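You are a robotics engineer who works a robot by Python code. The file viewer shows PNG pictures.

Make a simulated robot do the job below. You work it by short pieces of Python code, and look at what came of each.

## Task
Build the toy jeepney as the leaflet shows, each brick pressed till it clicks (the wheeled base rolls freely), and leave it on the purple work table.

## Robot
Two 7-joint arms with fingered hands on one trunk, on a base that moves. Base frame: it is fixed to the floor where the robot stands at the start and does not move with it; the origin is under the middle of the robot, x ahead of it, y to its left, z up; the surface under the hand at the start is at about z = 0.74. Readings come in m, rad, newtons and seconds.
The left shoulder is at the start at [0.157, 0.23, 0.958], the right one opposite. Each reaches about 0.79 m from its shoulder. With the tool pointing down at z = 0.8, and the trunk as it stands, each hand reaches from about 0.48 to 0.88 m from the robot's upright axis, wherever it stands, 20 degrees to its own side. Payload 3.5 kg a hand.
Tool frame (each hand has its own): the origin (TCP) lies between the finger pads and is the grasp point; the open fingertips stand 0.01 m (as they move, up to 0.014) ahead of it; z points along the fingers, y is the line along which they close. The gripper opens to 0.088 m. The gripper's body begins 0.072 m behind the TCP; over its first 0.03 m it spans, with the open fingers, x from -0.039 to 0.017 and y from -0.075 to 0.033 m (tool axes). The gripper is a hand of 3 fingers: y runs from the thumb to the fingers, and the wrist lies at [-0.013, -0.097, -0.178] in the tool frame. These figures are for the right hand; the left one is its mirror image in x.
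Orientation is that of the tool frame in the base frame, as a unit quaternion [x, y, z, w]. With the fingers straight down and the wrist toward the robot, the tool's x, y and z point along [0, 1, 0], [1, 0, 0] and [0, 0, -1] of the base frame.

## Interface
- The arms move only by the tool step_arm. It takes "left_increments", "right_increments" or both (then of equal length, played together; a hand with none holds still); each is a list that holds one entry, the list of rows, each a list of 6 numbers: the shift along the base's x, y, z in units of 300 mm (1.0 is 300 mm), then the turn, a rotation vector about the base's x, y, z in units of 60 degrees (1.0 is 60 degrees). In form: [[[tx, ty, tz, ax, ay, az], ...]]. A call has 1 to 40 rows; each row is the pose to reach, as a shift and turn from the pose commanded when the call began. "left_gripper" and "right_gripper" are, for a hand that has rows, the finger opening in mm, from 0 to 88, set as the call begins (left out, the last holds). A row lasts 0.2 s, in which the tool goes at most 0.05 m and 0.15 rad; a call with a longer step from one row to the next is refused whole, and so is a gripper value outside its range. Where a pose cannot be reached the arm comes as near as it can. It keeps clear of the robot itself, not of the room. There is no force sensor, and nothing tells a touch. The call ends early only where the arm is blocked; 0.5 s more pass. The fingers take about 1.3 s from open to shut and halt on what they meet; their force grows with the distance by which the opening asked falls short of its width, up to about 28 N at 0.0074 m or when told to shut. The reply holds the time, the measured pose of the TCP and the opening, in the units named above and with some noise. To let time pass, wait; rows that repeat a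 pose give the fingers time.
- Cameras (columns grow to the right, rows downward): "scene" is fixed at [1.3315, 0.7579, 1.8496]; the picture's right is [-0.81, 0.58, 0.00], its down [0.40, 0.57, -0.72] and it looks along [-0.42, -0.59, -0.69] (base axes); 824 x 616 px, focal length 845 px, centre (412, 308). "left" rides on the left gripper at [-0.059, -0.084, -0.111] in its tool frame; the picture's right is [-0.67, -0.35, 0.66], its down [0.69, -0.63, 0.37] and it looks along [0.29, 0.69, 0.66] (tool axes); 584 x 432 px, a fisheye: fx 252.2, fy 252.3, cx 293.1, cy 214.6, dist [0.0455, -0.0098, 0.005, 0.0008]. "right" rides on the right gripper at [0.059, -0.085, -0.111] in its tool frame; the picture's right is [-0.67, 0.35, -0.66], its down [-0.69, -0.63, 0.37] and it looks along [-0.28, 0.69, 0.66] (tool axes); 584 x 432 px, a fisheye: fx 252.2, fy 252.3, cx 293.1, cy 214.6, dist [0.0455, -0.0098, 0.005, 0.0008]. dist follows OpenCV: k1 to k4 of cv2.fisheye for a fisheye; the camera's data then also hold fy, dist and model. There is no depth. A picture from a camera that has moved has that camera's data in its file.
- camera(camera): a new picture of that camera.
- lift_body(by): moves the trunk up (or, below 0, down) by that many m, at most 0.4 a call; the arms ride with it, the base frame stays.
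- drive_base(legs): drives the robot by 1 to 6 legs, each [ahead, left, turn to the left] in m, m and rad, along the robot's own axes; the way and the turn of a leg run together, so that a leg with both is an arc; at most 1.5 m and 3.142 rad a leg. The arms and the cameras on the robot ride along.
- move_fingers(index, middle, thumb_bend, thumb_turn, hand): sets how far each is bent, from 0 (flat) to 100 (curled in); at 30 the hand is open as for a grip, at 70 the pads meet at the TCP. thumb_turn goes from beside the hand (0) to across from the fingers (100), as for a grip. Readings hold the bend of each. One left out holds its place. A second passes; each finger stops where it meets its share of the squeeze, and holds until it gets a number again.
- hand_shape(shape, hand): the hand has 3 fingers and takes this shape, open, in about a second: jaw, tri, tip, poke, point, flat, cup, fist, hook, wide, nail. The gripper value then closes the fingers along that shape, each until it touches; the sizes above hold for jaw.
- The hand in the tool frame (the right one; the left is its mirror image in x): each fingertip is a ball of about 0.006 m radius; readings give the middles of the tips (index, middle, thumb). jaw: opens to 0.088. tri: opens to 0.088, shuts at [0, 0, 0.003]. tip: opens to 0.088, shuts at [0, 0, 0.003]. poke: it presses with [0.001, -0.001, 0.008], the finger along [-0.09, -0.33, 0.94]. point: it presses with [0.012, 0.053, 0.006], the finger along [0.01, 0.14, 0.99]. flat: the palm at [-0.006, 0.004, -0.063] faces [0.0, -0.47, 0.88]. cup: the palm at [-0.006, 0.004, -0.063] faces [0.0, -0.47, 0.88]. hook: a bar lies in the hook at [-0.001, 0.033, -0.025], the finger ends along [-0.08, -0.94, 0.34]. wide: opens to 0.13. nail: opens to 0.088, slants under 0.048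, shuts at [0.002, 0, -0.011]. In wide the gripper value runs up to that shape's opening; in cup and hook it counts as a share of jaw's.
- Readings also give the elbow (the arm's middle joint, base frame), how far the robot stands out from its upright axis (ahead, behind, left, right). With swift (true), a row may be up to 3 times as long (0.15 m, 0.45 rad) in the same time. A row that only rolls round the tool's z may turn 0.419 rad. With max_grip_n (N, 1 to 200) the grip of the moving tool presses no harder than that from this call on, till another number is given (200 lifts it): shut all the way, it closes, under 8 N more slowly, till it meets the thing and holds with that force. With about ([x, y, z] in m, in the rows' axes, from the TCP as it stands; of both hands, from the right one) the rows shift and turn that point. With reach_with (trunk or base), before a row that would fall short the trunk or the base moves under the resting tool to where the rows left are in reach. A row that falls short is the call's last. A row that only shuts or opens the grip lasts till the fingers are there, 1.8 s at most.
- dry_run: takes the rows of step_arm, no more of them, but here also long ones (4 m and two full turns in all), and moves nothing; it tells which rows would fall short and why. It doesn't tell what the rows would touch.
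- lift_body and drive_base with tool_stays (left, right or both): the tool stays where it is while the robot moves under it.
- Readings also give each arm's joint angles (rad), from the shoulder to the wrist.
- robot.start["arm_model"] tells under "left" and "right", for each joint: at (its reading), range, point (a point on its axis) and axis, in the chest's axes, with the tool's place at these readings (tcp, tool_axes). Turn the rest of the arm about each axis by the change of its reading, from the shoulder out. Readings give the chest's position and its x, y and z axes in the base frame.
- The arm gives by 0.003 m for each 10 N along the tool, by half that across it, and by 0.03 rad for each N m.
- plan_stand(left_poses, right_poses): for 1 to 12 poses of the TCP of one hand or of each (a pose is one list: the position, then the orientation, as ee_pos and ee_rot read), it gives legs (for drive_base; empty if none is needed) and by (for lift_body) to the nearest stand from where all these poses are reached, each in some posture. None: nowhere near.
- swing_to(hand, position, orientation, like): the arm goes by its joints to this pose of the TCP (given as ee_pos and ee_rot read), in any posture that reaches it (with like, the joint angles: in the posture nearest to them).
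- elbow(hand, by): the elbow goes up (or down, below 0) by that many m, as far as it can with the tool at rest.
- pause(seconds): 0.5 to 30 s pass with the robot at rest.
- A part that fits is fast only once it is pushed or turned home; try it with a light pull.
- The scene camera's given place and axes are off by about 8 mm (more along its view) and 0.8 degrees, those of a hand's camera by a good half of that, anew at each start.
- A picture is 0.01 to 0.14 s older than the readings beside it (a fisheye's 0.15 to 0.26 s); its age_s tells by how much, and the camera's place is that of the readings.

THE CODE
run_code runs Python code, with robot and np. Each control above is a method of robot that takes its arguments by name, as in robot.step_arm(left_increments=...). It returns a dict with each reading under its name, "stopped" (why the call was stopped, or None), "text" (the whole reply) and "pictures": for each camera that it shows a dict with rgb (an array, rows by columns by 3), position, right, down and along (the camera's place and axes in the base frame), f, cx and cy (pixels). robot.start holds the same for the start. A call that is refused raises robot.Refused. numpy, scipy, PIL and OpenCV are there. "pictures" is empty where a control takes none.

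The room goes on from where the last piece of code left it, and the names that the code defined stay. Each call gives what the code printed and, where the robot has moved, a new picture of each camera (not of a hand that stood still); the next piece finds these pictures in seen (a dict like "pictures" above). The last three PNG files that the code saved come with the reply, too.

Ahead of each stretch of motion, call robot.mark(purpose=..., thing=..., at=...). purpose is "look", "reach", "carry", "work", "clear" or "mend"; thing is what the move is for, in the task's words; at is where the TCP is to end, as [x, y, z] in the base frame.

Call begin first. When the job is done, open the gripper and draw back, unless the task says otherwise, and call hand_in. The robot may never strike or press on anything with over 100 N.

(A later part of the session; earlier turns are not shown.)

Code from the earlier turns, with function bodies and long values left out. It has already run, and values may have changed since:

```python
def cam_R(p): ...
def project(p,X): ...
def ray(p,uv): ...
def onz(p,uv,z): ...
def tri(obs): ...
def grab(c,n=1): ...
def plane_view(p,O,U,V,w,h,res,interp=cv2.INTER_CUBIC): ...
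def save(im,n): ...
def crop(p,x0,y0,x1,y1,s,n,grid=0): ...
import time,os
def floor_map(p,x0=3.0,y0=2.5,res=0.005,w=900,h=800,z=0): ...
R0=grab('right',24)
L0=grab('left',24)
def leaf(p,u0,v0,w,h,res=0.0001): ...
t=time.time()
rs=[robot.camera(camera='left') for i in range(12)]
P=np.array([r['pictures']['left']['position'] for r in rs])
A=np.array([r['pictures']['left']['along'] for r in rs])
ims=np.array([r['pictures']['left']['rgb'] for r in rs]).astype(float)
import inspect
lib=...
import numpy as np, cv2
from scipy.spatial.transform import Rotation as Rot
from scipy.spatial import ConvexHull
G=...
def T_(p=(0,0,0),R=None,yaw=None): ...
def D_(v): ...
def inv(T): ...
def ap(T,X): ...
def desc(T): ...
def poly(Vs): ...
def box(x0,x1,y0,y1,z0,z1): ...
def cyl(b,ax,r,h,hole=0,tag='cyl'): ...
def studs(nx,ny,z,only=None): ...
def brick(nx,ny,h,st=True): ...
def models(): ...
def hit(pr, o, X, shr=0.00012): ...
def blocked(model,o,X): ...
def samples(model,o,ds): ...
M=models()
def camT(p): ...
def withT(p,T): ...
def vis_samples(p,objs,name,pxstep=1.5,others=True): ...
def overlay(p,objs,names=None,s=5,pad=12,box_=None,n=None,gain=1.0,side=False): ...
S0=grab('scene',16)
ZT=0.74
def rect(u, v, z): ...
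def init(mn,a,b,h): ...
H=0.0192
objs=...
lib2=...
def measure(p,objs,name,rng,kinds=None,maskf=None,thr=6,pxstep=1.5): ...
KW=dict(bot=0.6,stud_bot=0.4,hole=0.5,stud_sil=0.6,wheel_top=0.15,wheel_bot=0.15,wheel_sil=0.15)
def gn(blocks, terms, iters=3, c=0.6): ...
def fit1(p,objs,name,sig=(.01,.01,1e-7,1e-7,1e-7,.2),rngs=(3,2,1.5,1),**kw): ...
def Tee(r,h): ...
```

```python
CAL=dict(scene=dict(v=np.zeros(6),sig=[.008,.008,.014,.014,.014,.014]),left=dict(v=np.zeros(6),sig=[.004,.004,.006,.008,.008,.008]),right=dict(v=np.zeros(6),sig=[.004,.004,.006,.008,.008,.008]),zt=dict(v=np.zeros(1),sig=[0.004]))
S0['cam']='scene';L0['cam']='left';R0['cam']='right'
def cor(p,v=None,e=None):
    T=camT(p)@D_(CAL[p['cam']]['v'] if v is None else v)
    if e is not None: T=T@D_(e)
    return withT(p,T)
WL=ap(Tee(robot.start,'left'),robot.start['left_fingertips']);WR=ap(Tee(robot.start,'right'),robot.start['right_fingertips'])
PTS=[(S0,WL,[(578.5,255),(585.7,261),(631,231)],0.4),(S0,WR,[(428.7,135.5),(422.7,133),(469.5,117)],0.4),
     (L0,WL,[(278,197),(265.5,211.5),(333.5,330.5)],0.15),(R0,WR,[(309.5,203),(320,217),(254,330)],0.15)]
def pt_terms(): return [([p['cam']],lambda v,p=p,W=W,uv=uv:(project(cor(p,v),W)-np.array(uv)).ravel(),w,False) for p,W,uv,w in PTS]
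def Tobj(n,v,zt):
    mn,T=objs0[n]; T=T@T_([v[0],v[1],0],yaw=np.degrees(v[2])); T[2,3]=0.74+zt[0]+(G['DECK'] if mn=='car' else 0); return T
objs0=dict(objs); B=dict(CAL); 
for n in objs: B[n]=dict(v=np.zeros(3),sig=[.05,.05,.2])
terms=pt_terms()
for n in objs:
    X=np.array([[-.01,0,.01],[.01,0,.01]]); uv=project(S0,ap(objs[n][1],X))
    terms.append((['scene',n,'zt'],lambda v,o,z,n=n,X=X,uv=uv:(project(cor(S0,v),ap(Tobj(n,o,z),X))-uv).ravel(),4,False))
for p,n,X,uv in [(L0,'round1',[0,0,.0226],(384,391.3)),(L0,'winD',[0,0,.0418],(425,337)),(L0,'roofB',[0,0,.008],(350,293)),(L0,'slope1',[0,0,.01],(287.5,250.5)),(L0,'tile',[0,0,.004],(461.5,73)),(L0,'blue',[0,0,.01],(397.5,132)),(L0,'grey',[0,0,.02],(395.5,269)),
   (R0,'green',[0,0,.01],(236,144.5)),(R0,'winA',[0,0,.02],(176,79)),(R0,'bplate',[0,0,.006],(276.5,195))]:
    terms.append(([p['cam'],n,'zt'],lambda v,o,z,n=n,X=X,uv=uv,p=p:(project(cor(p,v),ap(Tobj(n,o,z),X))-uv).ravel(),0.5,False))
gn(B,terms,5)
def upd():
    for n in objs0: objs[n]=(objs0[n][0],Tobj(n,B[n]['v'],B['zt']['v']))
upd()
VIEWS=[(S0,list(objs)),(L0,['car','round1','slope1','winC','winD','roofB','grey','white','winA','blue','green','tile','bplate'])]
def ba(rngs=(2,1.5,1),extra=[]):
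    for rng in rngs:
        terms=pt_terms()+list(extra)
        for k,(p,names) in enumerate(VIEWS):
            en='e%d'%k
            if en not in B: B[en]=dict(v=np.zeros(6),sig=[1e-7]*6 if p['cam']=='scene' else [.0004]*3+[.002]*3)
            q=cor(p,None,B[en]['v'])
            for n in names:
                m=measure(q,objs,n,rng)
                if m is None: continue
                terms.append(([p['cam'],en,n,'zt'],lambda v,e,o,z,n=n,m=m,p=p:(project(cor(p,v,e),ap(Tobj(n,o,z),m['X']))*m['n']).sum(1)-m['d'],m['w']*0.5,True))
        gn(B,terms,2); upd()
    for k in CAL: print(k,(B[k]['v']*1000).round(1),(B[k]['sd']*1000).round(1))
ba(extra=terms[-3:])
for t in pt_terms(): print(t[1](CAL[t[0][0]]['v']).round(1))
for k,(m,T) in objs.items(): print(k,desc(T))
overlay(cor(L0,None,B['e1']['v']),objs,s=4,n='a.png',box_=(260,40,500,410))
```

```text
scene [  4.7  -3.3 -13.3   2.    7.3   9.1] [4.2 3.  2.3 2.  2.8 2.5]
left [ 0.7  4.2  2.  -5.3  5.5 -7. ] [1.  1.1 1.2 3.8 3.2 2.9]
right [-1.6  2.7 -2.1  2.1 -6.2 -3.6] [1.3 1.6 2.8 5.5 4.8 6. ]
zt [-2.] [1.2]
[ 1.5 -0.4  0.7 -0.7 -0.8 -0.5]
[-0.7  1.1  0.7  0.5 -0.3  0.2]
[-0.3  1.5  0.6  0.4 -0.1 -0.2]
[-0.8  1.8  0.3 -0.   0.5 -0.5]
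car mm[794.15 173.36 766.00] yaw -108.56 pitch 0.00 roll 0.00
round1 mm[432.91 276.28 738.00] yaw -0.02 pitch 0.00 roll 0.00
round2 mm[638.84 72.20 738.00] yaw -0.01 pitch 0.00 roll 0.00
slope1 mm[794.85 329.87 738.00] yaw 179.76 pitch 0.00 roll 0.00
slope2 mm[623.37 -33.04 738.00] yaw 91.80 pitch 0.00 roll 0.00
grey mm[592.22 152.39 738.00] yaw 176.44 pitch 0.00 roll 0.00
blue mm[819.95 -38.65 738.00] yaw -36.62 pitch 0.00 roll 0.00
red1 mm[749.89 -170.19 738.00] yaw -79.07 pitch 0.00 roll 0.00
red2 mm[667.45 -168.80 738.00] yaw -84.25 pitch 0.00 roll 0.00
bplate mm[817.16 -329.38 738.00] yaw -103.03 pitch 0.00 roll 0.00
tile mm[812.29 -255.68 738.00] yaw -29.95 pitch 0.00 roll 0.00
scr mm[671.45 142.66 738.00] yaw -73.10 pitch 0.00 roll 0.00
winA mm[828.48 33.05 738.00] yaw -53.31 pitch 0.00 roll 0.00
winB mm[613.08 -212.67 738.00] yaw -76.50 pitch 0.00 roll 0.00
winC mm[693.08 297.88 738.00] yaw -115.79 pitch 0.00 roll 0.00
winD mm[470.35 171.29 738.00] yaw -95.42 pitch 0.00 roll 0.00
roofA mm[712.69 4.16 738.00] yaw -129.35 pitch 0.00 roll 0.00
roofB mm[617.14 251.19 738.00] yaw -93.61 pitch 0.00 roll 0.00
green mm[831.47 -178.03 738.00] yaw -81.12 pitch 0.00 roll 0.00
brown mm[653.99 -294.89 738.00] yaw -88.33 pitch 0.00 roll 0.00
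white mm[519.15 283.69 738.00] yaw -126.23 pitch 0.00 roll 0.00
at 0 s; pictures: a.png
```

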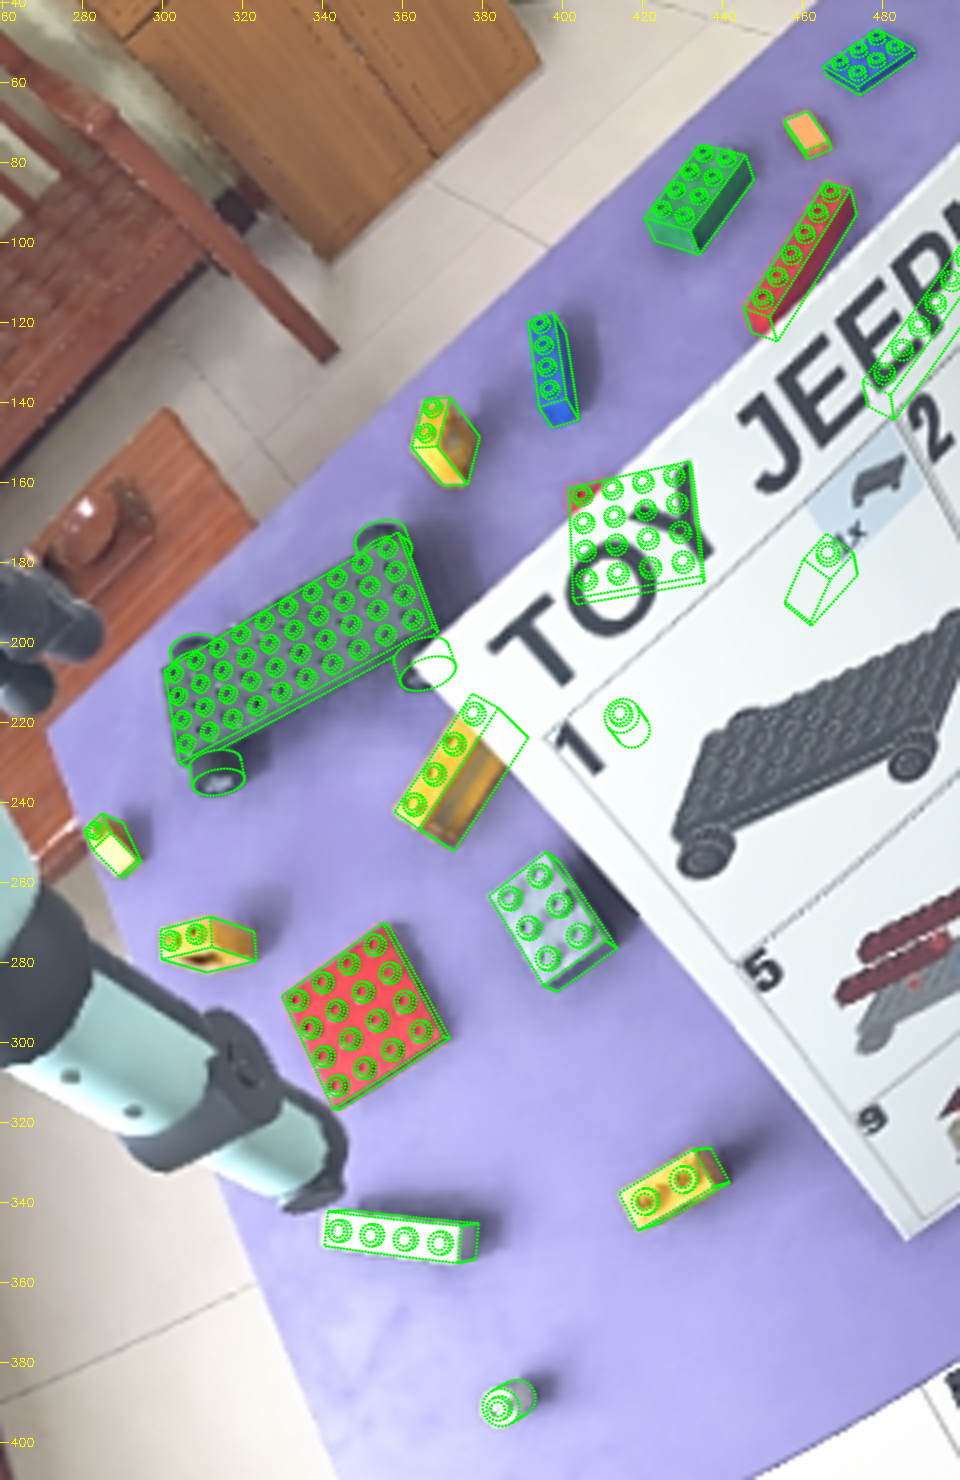

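```python
AM=robot.start['arm_model']
def rotm(a,t):
    K=np.array([[0,-a[2],a[1]],[a[2],0,-a[0]],[-a[1],a[0],0]]); return np.eye(3)+np.sin(t)*K+(1-np.cos(t))*K@K
AMn={h:dict(ax=np.array(AM[h]['axis'])/np.linalg.norm(AM[h]['axis'],axis=1)[:,None],pt=np.array(AM[h]['point']),at=np.array(AM[h]['at']),rg=np.array(AM[h]['range']),T=T_(AM[h]['tcp'],Rot.from_matrix(np.array(AM[h]['tool_axes']).T).as_matrix())) for h in AM}
def fk(h,q):
    m=AMn[h]; T=np.eye(4); pts=[];axs=[]
    for i in range(7):
        pts.append(ap(T,m['pt'][i])); axs.append(T[:3,:3]@m['ax'][i])
        R=rotm(m['ax'][i],q[i]-m['at'][i]); T=T@T_(m['pt'][i]-R@m['pt'][i],R)
    return T@m['T'],np.array(pts),np.array(axs)
def ik(h,Tt,q0,iters=60,mg=0.05):
    q=np.array(q0,float); rg=AMn[h]['rg']; mid=rg.mean(1); hw=(rg[:,1]-rg[:,0])/2
    for it in range(iters):
        T,pts,axs=fk(h,q); e=np.r_[Tt[:3,3]-T[:3,3],0.2*Rot.from_matrix(Tt[:3,:3]@T[:3,:3].T).as_rotvec()]
        if np.linalg.norm(e)<3e-4: break
        J=np.vstack([np.cross(axs,T[:3,3]-pts).T,0.2*axs.T]); act=np.ones(7)
        for _ in range(3):
            Ja=J*act; dq=Ja.T@np.linalg.solve(Ja@Ja.T+1e-4*np.eye(6),e)
            bad=((q>=rg[:,1]-mg-1e-6)&(dq>0))|((q<=rg[:,0]+mg+1e-6)&(dq<0))
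            if not bad.any(): break
            act[bad]=0
        dq*=min(1,0.3/np.abs(dq).max()); q=np.clip(q+dq,rg[:,0]+mg,rg[:,1]-mg)
    return q,np.linalg.norm(e),pts
def Rdown(yaw): return Rot.from_euler('z',yaw,degrees=True).as_matrix()@np.array([[0,1,0],[1,0,0],[0,0,-1.]])
def chestT(r): return T_(r['chest position'],Rot.from_matrix(np.array(r['chest axes']).T).as_matrix())
CH0=chestT(robot.start)
for h in AM: print(h,desc(CH0@fk(h,robot.start[h+'_joint angles'])[0]), ap(CH0,fk(h,robot.start[h+'_joint angles'])[1]).round(3))
def yaw_range(h,stand,pos,yaws):
    Ch=T_([stand[0],stand[1],0],yaw=stand[2])@CH0; out=''
    res={}
    for seq in([y for y in yaws if y>=0],[y for y in yaws if y<0][::-1]):
        q=AMn[h]['at']
        for y in seq:
            q1,e,pts=ik(h,inv(Ch)@T_(pos,Rdown(stand[2]+y)),q,40); res[y]=e<1e-3
            if e<1e-3: q=q1
    return ''.join(('#' if y else '0') if res[y] else '.' for y in yaws)
yaws=list(range(-135,136,15))
for stand in [(1.24,-0.10,165)]:
    print(stand)
    for n in objs:
        pos=objs[n][1][:3,3]+[0,0,0.02]
        print('%7s'%n,'L',yaw_range('left',stand,pos,yaws),' R',yaw_range('right',stand,pos,yaws),' axis rel %.0f'%((np.degrees(np.arctan2(objs[n][1][1,1],objs[n][1][0,1]))-stand[2]+90)%180-90))
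```

```text
left mm[518.77 149.39 1062.76] yaw 89.99 pitch 0.03 roll 179.74 [[0.131 0.173 0.933]
 [0.157 0.23  0.959]
 [0.21  0.29  1.   ]
 [0.347 0.408 1.112]
 [0.384 0.338 1.165]
 [0.421 0.162 1.24 ]
 [0.454 0.162 1.196]]
right mm[480.08 -279.89 1035.40] yaw 89.96 pitch -0.11 roll 179.78 [[ 0.131 -0.173  0.933]
 [ 0.159 -0.232  0.95 ]
 [ 0.186 -0.315  0.973]
 [ 0.266 -0.497  1.048]
 [ 0.314 -0.444  1.112]
 [ 0.382 -0.293  1.213]
 [ 0.416 -0.293  1.169]]
(1.24, -0.1, 165)
    car L #########0###......  R #########0###......  axis rel -4
 round1 L ...................  R ...................  axis rel -75
 round2 L #########0#####....  R ..#######0###..####  axis rel -75
 slope1 L ...######..........  R #########0#........  axis rel -75
 slope2 L #########0#####....  R ....#####0###...##.  axis rel 17
   grey L ...######0###......  R ...######0##...##..  axis rel -79
   blue L ######.............  R #########0#####.###  axis rel 68
   red1 L #######............  R ....#####0#####...#  axis rel 26
   red2 L #########0####.....  R .......##0####.....  axis rel 21
 bplate L #####..............  R ...........####....  axis rel 2
   tile L ####...............  R ........#0######..#  axis rel 75
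    scr L #########0####.....  R #########0###..####  axis rel 32
   winA L #########0#........  R #########0#.###.###  axis rel 52
   winB L .########0#####....  R .........0###......  axis rel 28
   winC L .....####..........  R #########0##...####  axis rel -11
   winD L ...................  R ........#0.........  axis rel 10
  roofA L #########0#####....  R #########0####..###  axis rel -24
  roofB L .....####0.........  R .########0##..###..  axis rel 11
  green L ###................  R #########0######..#  axis rel 24
  brown L ..#######0####.....  R ...........##......  axis rel 17
  white L ...................  R .....####0.........  axis rel -21
at 0 s; pictures: none, as the robot has not moved
```

```python
def pose7(p,R): return [float(x) for x in p]+[float(x) for x in Rot.from_matrix(R).as_quat()]
def P7(n,yaw): return pose7(objs[n][1][:3,3]+[0,0,0.02],Rdown(yaw))
for lp,rp in [([P7('car',161),P7('green',189),P7('bplate',167),P7('slope2',182),P7('winB',193),P7('blue',143),P7('tile',150)],[P7('car',161),P7('grey',176),P7('slope1',270)]),
   ([P7('car',161),P7('round2',161)],[P7('car',161),P7('winD',175),P7('white',144)]),
   ([P7('round1',-10)],None)]:
    try:
        r=robot.plan_stand(left_poses=lp,**({'right_poses':rp} if rp else {})); print(r['text'])
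    except Exception as e: print(e)
def row(T0,T1):
    return list((T1[:3,3]-T0[:3,3])/0.3)+list(Rot.from_matrix(T1[:3,:3]@T0[:3,:3].T).as_rotvec()/(np.pi/3))
TL0=Tee(robot.start,'left')
for yaw in(0,-30,-60):
    T1=T_([0.433,0.276,0.80],Rdown(yaw)); T2=T_([0.433,0.276,0.755],Rdown(yaw))
    print(yaw,robot.dry_run(left_increments=[[row(TL0,T1),row(TL0,T2)]])['text'])
```

```text
legs: None
by: None
legs: [[0.75, 0.6, 0.0], [0.0, 0.0, -1.571]]
by: 0.0
legs: []
by: 0.1
0 left hand would fall short: row 1, 2 (row 1: joint 4 at its end (1 is at the shoulder); short by 0.082 m and 0.0 rad; the last pose is in reach with the trunk moved by 0.05 m; with reach_with the robot looks for a place from which the rows are in reach)
left fingertips at the last pose, as now bent (base frame): [[0.481, 0.271, 0.754], [0.482, 0.285, 0.753], [0.382, 0.275, 0.755]]
-30 every row is in reach
left fingertips at the last pose, as now bent (base frame): [[0.472, 0.247, 0.754], [0.48, 0.258, 0.753], [0.389, 0.3, 0.755]]
-60 every row is in reach
left fingertips at the last pose, as now bent (base frame): [[0.453, 0.231, 0.754], [0.465, 0.237, 0.753], [0.407, 0.319, 0.755]]
at 0 s; pictures: scene
```

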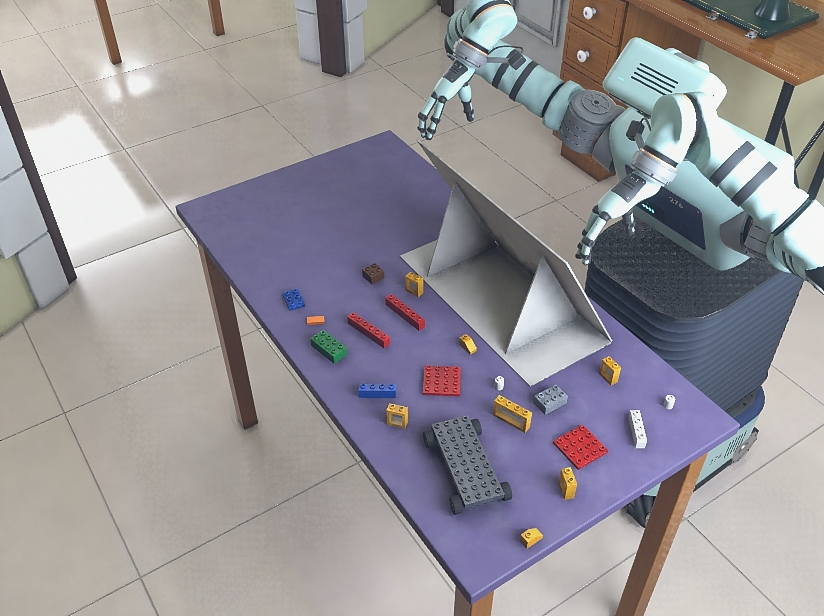

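```python
from scipy.spatial.transform import Slerp
CMD={h:T_(robot.start[h+'_ee_pos'],Rdown(0)) for h in('left','right')}
LAST=robot.start; LOG=[]
def interp(A,Bt,s):
    return T_(A[:3,3]+(Bt[:3,3]-A[:3,3])*s,Rot.from_rotvec(Rot.from_matrix(Bt[:3,:3]@A[:3,:3].T).as_rotvec()*s).as_matrix()@A[:3,:3])
def dist(A,Bt): return np.linalg.norm(A[:3,3]-Bt[:3,3]),Rot.from_matrix(Bt[:3,:3]@A[:3,:3].T).magnitude()
def dense(W,blend=0.03):
    out=[W[0]]; cur=W[0]
    for i in range(1,len(W)):
        if i<len(W)-1:
            l0=max(dist(W[i-1],W[i])[0],1e-6); l1=max(dist(W[i],W[i+1])[0],1e-6)
            a=interp(W[i],W[i-1],min(0.5,blend/l0)); b=interp(W[i],W[i+1],min(0.5,blend/l1))
            out+=[interp(cur,a,s) for s in np.linspace(0,1,16)[1:]]
            out+=[interp(interp(a,W[i],s),interp(W[i],b,s),s) for s in np.linspace(0,1,11)[1:]]; cur=b
        else: out+=[interp(cur,W[i],s) for s in np.linspace(0,1,16)[1:]]
    return out
def path(T0,wps,v=0.042,w=0.125,n=None,blend=0.03,ramp=2.0):
    D=dense([T0]+list(wps),blend); c=np.r_[0,np.cumsum([max(dist(a,b)[0]/v,dist(a,b)[1]/w,1e-9) for a,b in zip(D,D[1:])])]
    L=c[-1]; nn=int(np.ceil(L+ramp)) if L>ramp else max(int(np.ceil(2*np.sqrt(L*ramp))),1)
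    if ramp==0: nn=max(int(np.ceil(L)),1)
    if n: nn=max(nn,n)
    t=(np.arange(nn)+.5); sp=np.minimum(1,np.minimum(t,nn-t)/max(ramp,1e-6)); s=np.cumsum(sp)/sp.sum()*L; out=[]
    for x in s:
        i=min(np.searchsorted(c,x-1e-12),len(c)-1); i=max(i,1); out.append(interp(D[i-1],D[i],np.clip((x-c[i-1])/(c[i]-c[i-1]),0,1)))
    return out
def report(r,hands=('left','right')):
    print('t=%.1f'%r['clock'],'stopped:',r['stopped'])
    for h in hands:
        d=inv(CMD[h])@Tee(r,h); e=(Tee(r,h)[:3,3]-CMD[h][:3,3])*1000
        print(' ',h,r[h+'_ee_pos'],'err mm',e.round(1),'rot mrad',(Rot.from_matrix(Tee(r,h)[:3,:3]@CMD[h][:3,:3].T).as_rotvec()*1000).round(0),'w',r[h+'_grip_width'],'tips',(np.array(r[h+'_fingertips'])*1000).round(1).tolist())
def play(left=None,right=None,lg=None,rg=None,dry=False,quiet=False,**kw):
    global LAST
    seq={h:s for h,s in(('left',left),('right',right)) if s is not None}; n=max(len(s) for s in seq.values())
    seq={h:list(s)+[s[-1]]*(n-len(s)) for h,s in seq.items()}
    for k in range(0,n,40):
        a={h+'_increments':[[[float(x) for x in row(CMD[h],T)] for T in s[k:k+40]]] for h,s in seq.items()}
        if dry:
            r=robot.dry_run(**a); print(r['text'].split('\n')[0] if len(seq)==1 else r['text']); return r
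        if k==0:
            if lg is not None: a['left_gripper']=lg
            if rg is not None: a['right_gripper']=rg
        r=robot.step_arm(**a,**kw); LAST=r
        for h,s in seq.items(): CMD[h]=s[k:k+40][-1].copy()
        LOG.append((r['clock'],{h:CMD[h].copy() for h in CMD},{k_:v for k_,v in r.items() if k_!='pictures'}))
        if r['stopped']: print(r['text']); break
    if not quiet: report(r,list(seq))
    return r
def go(left=None,right=None,lg=None,rg=None,dry=False,v=0.042,w=0.125,blend=0.03,ramp=2.0,n=None,**kw):
    W={h:s for h,s in(('left',left),('right',right)) if s is not None}
    n=max([len(path(CMD[h],s,v,w,None,blend,ramp)) for h,s in W.items()]+[n or 0])
    return play(**{h:path(CMD[h],s,v,w,n,blend,ramp) for h,s in W.items()},lg=lg,rg=rg,dry=dry,**kw)
def mark(p,t,T): robot.mark(purpose=p,thing=t,at=[round(float(x),4) for x in (T[:3,3] if np.ndim(T)==2 else T)])
def up(T,dz): o=T.copy(); o[2,3]+=dz; return o
def snap(c,n=8):
    p=grab(c,n); p['cam']=c
    if c!='scene': p['ee']=Tee(LAST,c); p['tips']=np.array(LAST[c+'_fingertips']); p['cmd']=CMD[c].copy()
    return p
Tg=T_([0.433,0.276,0.787],Rdown(-35))
go(left=[up(Tg,0.05),Tg],dry=True)
mark('reach','white round brick',up(Tg,-0.03))
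r=go(left=[up(Tg,0.05),Tg],lg=40)
print(r['text'])
L1=snap('left'); S1=snap('scene')
overlay(cor(L1),objs,s=3,n='a.png',box_=(150,60,560,420))
```

```text
every row is in reach
t=3.3 stopped: None
  left [0.4325, 0.2748, 0.7874] err mm [-0.5 -1.2  0.4] rot mrad [-2. -5.  3.] w 0.0397 tips [[-5.5, 26.3, 4.5], [9.1, 26.7, 2.7], [0.0, -26.5, 3.1]]
clock: 3.3
left_ee_pos: [0.4325, 0.2748, 0.7874]
left_ee_rot: [0.886, 0.463, 0.002, 0.002]
left_grip_width: 0.0397
left_shape: jaw
left_bend: [52.0, 52.0, 52.0, 100.0]
left_fingertips: [[-0.0055, 0.0263, 0.0045], [0.0091, 0.0267, 0.0027], [0.0, -0.0265, 0.0031]]
left_joint angles: [0.911, 2.304, -0.661, 2.522, 1.864, -0.421, 0.34]
left_elbow: [0.1498, 0.4807, 1.113]
right_ee_pos: [0.4852, -0.2814, 1.0305]
right_ee_rot: [0.707, 0.707, 0.0, -0.001]
right_grip_width: 0.0876
right_shape: jaw
right_bend: [30.0, 30.0, 30.0, 97.0]
right_fingertips: [[0.0047, 0.0492, 0.0031], [-0.0087, 0.0496, 0.0032], [0.0001, -0.0498, 0.0009]]
right_joint angles: [1.974, 1.688, -0.63, 2.065, -2.218, 2.21, -3.007]
right_elbow: [0.2664, -0.4968, 1.0464]
left joints allow a turn about the tool's z of: [0.0, 0.0]
trunk travel left (down, up): [-0.05, 0.405]
robot x, y, heading: [0.0006, 0.0016, -0.003]
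stands out: [0.549, 0.247, 0.559, 0.566]
chest position: [0.0986, -0.0, 0.9474]
chest axes: [[0.9082, 0.0001, -0.4184], [0.0, 1.0, 0.0002], [0.4184, -0.0002, 0.9082]]
at 3 s; pictures: scene, left, a.png
```

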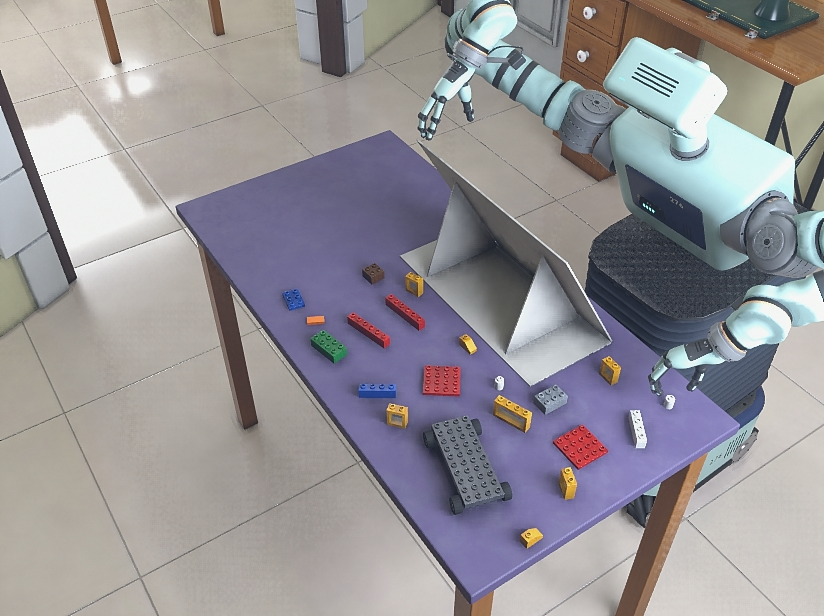

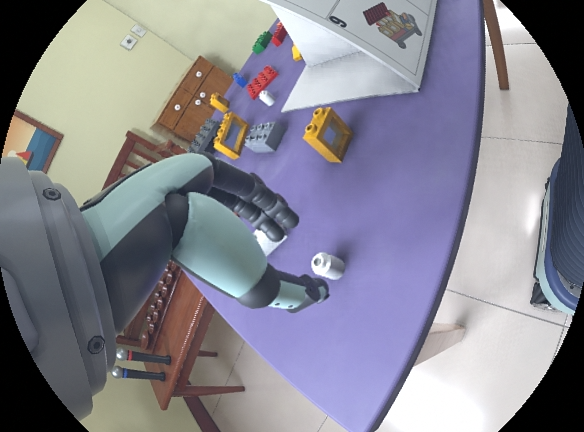

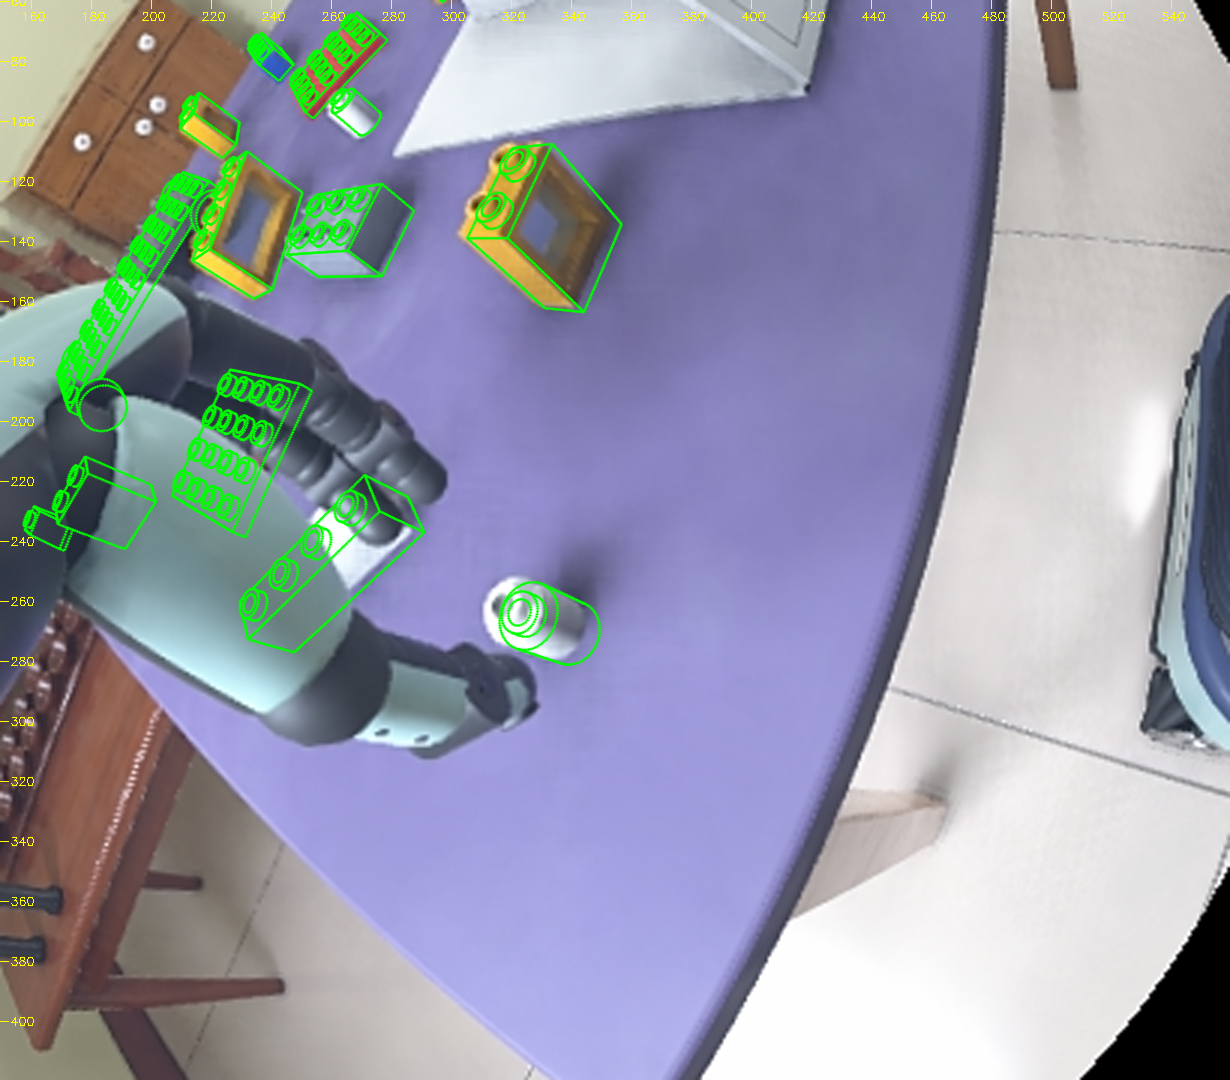

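```python
L1=snap('left',20)
VIEWS.append((L1,['round1','winD','grey','scr','round2','roofA','winA','blue','green']))
B['e2']=dict(v=np.zeros(6),sig=[.0004]*3+[.002]*3)
ex=[]
for n,X,uv in [('round1',[0,0,.0226],(318.3,262.7)),('winD',[.008,0,.0418],(316,112)),('winD',[-.008,0,.0418],(307.5,128)),('round2',[0,0,.01],(266,97))]:
    ex.append((['left','e2',n,'zt'],lambda v,e,o,z,n=n,X=X,uv=uv:(project(cor(L1,v,e),ap(Tobj(n,o,z),X))-uv).ravel(),20,False))
ba((1,),ex); ba((3,2,1.5,1))
for n in('round1','winD','car'): print(n,desc(objs[n][1]))
print([(k,(B[k]['v']*1000).round(2)) for k in('e1','e2')])
q=cor(L1,None,B['e2']['v'])
a=overlay(q,objs,['round1'],s=12,side=True); save(a,'a.png')
overlay(q,objs,['winD'],s=9,side=True,n='b.png')
W=ap(L1['ee'],L1['tips']); print(project(q,W),project(cor(S1),W))
im=crop(L1,250,180,350,320,7,None,10); im2=crop(S1,630,330,730,430,9,None,10)
for X in W:
    u=project(q,X); cv2.circle(im,(int((u[0]-250+.5)*7),int((u[1]-180+.5)*7)),int(7*252*0.006/np.linalg.norm(X-q['position'])),(0,255,0),1)
    u=project(cor(S1),X); cv2.circle(im2,(int((u[0]-630+.5)*9),int((u[1]-330+.5)*9)),int(9*845*0.006/np.linalg.norm(X-S1['position'])),(0,255,0),1)
save(np.hstack([im[:900],im2]),'c.png')
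```

```text
scene [  0.7  -0.3 -11.7   4.3  10.    9.5] [3.5 2.9 2.2 1.9 2.5 2.3]
left [ 2.1  4.9  2.2 -1.5 -3.8 -3.9] [0.9 0.9 1.1 2.6 2.4 2.4]
right [-2.1  2.5 -0.5 -1.5 -2.1 -0.7] [1.4 1.7 3.  7.5 7.4 7.7]
zt [0.7] [1.]
scene [  5.1  -1.6 -12.9   3.6   6.6  10. ] [3.5 2.9 2.2 1.8 2.5 2.3]
left [ 1.7  5.7  2.2  1.6  0.5 -7.7] [0.8 0.9 1.1 2.6 2.3 2.4]
right [-2.1  2.5 -0.5 -1.5 -2.1 -0.7] [1.4 1.7 3.  7.5 7.4 7.7]
zt [0.2] [1.]
round1 mm[435.74 276.35 740.22] yaw -0.05 pitch 0.00 roll 0.00
winD mm[472.33 171.25 740.22] yaw -94.33 pitch 0.00 roll 0.00
car mm[795.58 173.64 768.22] yaw -108.66 pitch 0.00 roll 0.00
[('e1', array([-0.02, -0.02,  0.08, -0.57,  0.22, -0.13])), ('e2', array([ 0.07,  0.07, -0.1 ,  0.71, -0.1 , -0.37]))]
[[293.35135654 217.80852745]
 [276.69847348 231.1577417 ]
 [319.24183319 287.66124702]] [[657.02684256 385.49960374]
 [659.05612683 391.42655173]
 [689.30747306 386.91800177]]
at 3 s; pictures: a.png, b.png, c.png
```

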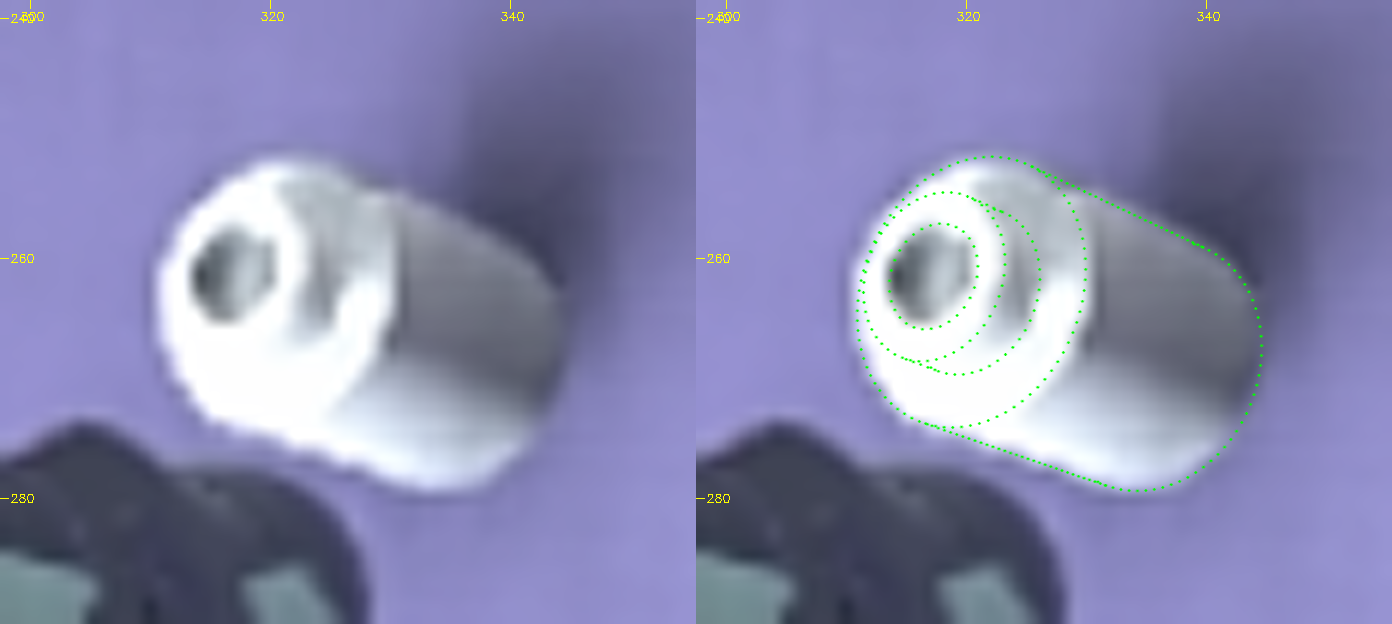

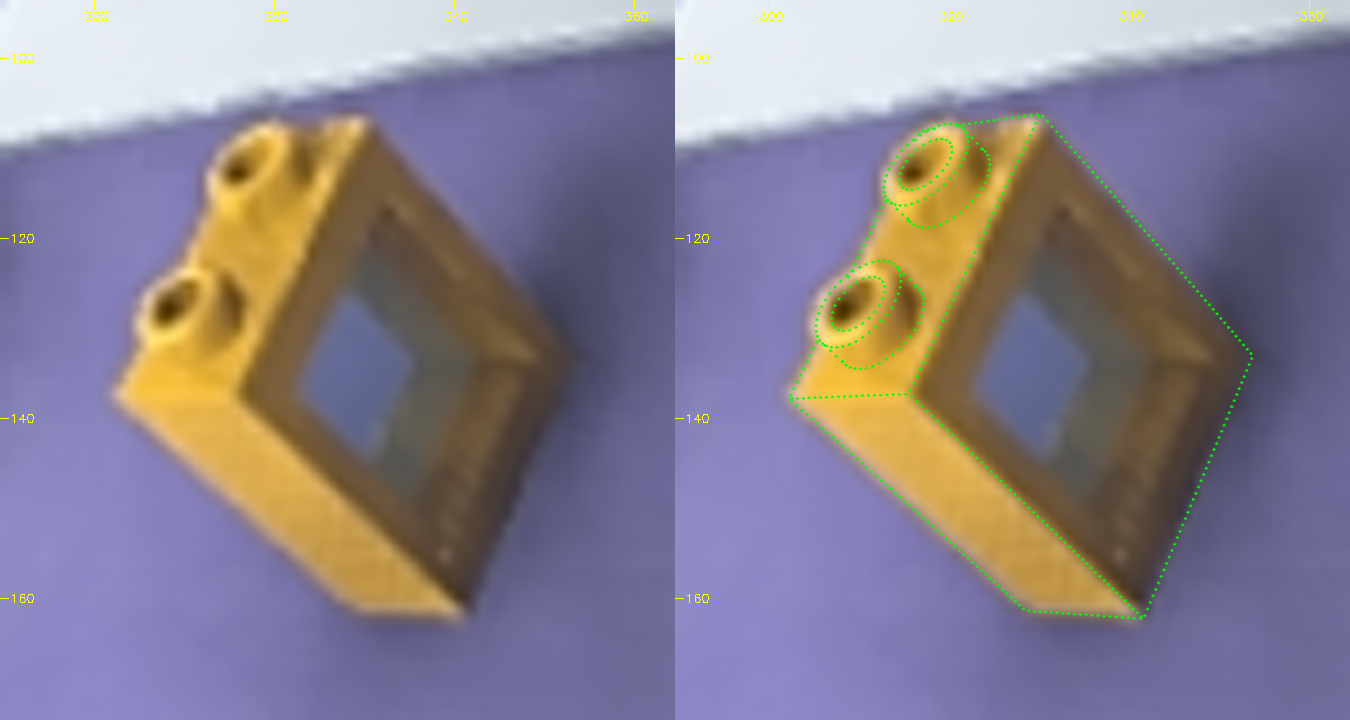

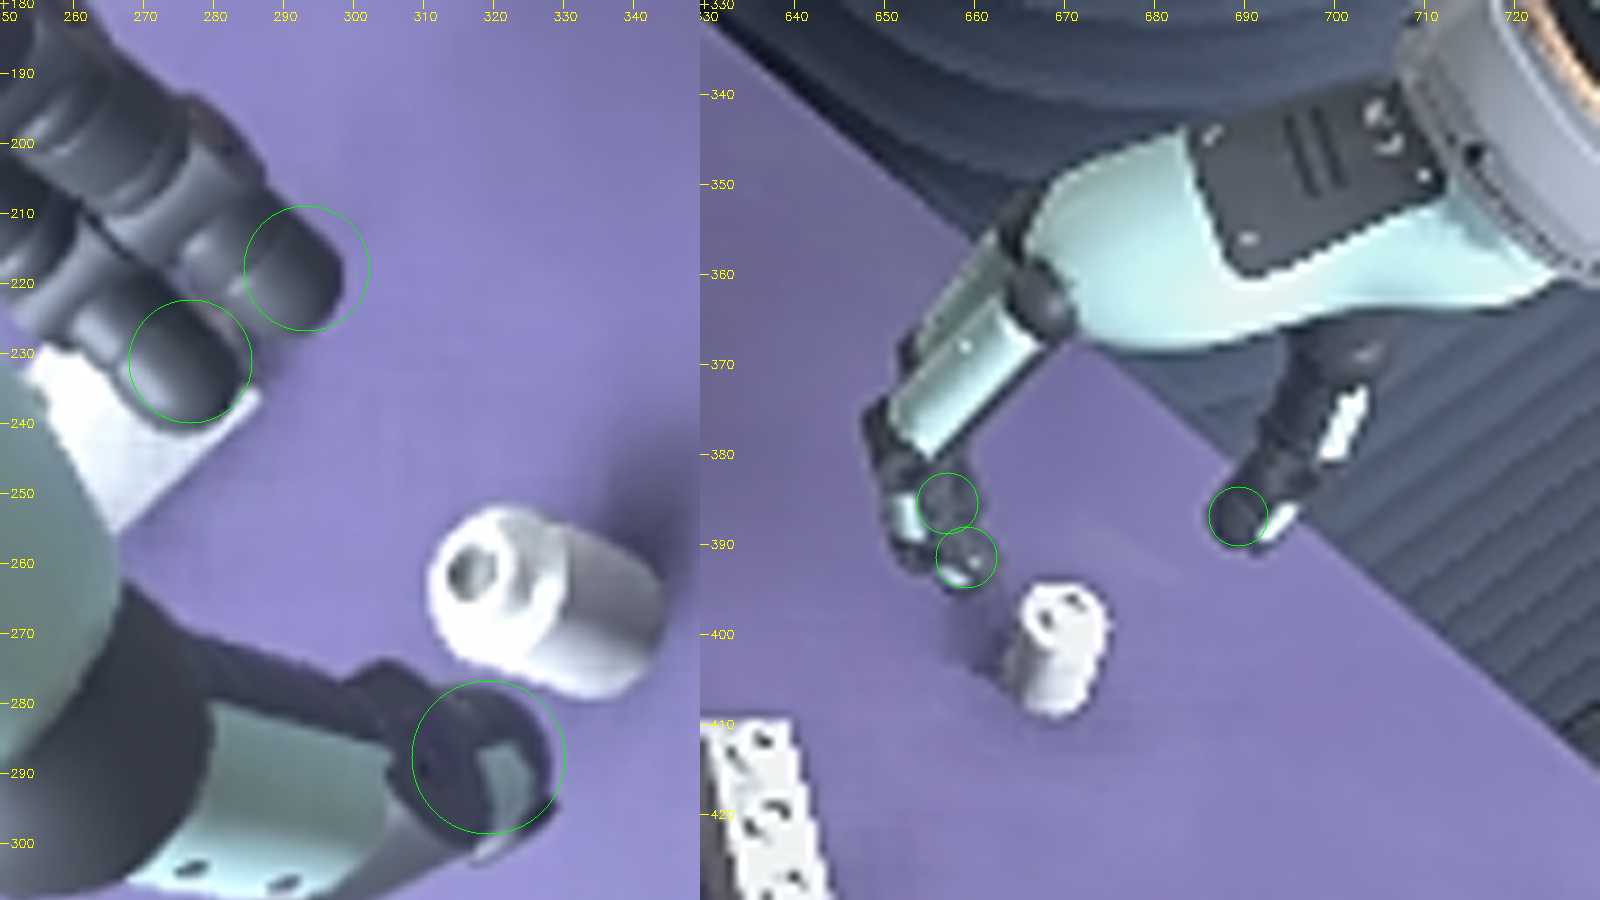

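```python
PTS.append((S1,W,[(657,385.7),(658.7,391.6),(689.7,387.3)],0.5)); PTS.append((L1,W,[(290.5,218.3),(276,232.5),(318,288)],0.15))
ba((1.5,1))
p=objs['round1'][1][:3,3]; print(p)
R=Rdown(-35); Tg=T_(p+[0,0,0.0155]-R@[0.002,0.001,0]+[0.0004,0.0008,0],R)
go(left=[up(Tg,0.012),Tg],v=0.02,blend=0.008)
r=play(left=[Tg],lg=0)
L2=snap('left',10);S2=snap('scene',6)
overlay(cor(L2),objs,['round1'],s=8,pad=30,side=True,n='a.png')
crop(S2,630,350,730,430,9,'b.png',10)
```

```text
scene [  5.2  -1.2 -12.2   4.    6.6   9.9] [3.4 2.9 2.1 1.8 2.5 2.2]
left [ 2.1  5.5  2.   1.3  0.4 -7.7] [0.7 0.7 0.9 2.4 2.3 2.4]
right [-2.1  2.5 -0.5 -1.5 -2.1 -0.7] [1.4 1.7 3.  7.5 7.4 7.7]
zt [0.1] [0.8]
[0.43540025 0.27598901 0.74009653]
t=4.4 stopped: None
  left [0.4337, 0.275, 0.7575] err mm [-0.1 -0.7  1.9] rot mrad [-4. -0.  0.] w 0.0397 tips [[-5.5, 26.3, 4.5], [9.1, 26.7, 2.7], [0.0, -26.5, 3.1]]
t=6.1 stopped: None
  left [0.4335, 0.275, 0.7579] err mm [-0.3 -0.7  2.3] rot mrad [-2. -1.  0.] w 0.0054 tips [[-5.2, 7.3, 3.5], [9.1, 6.6, 4.0], [0.3, -13.9, 2.2]]
at 6 s; pictures: scene, left, a.png, b.png
```

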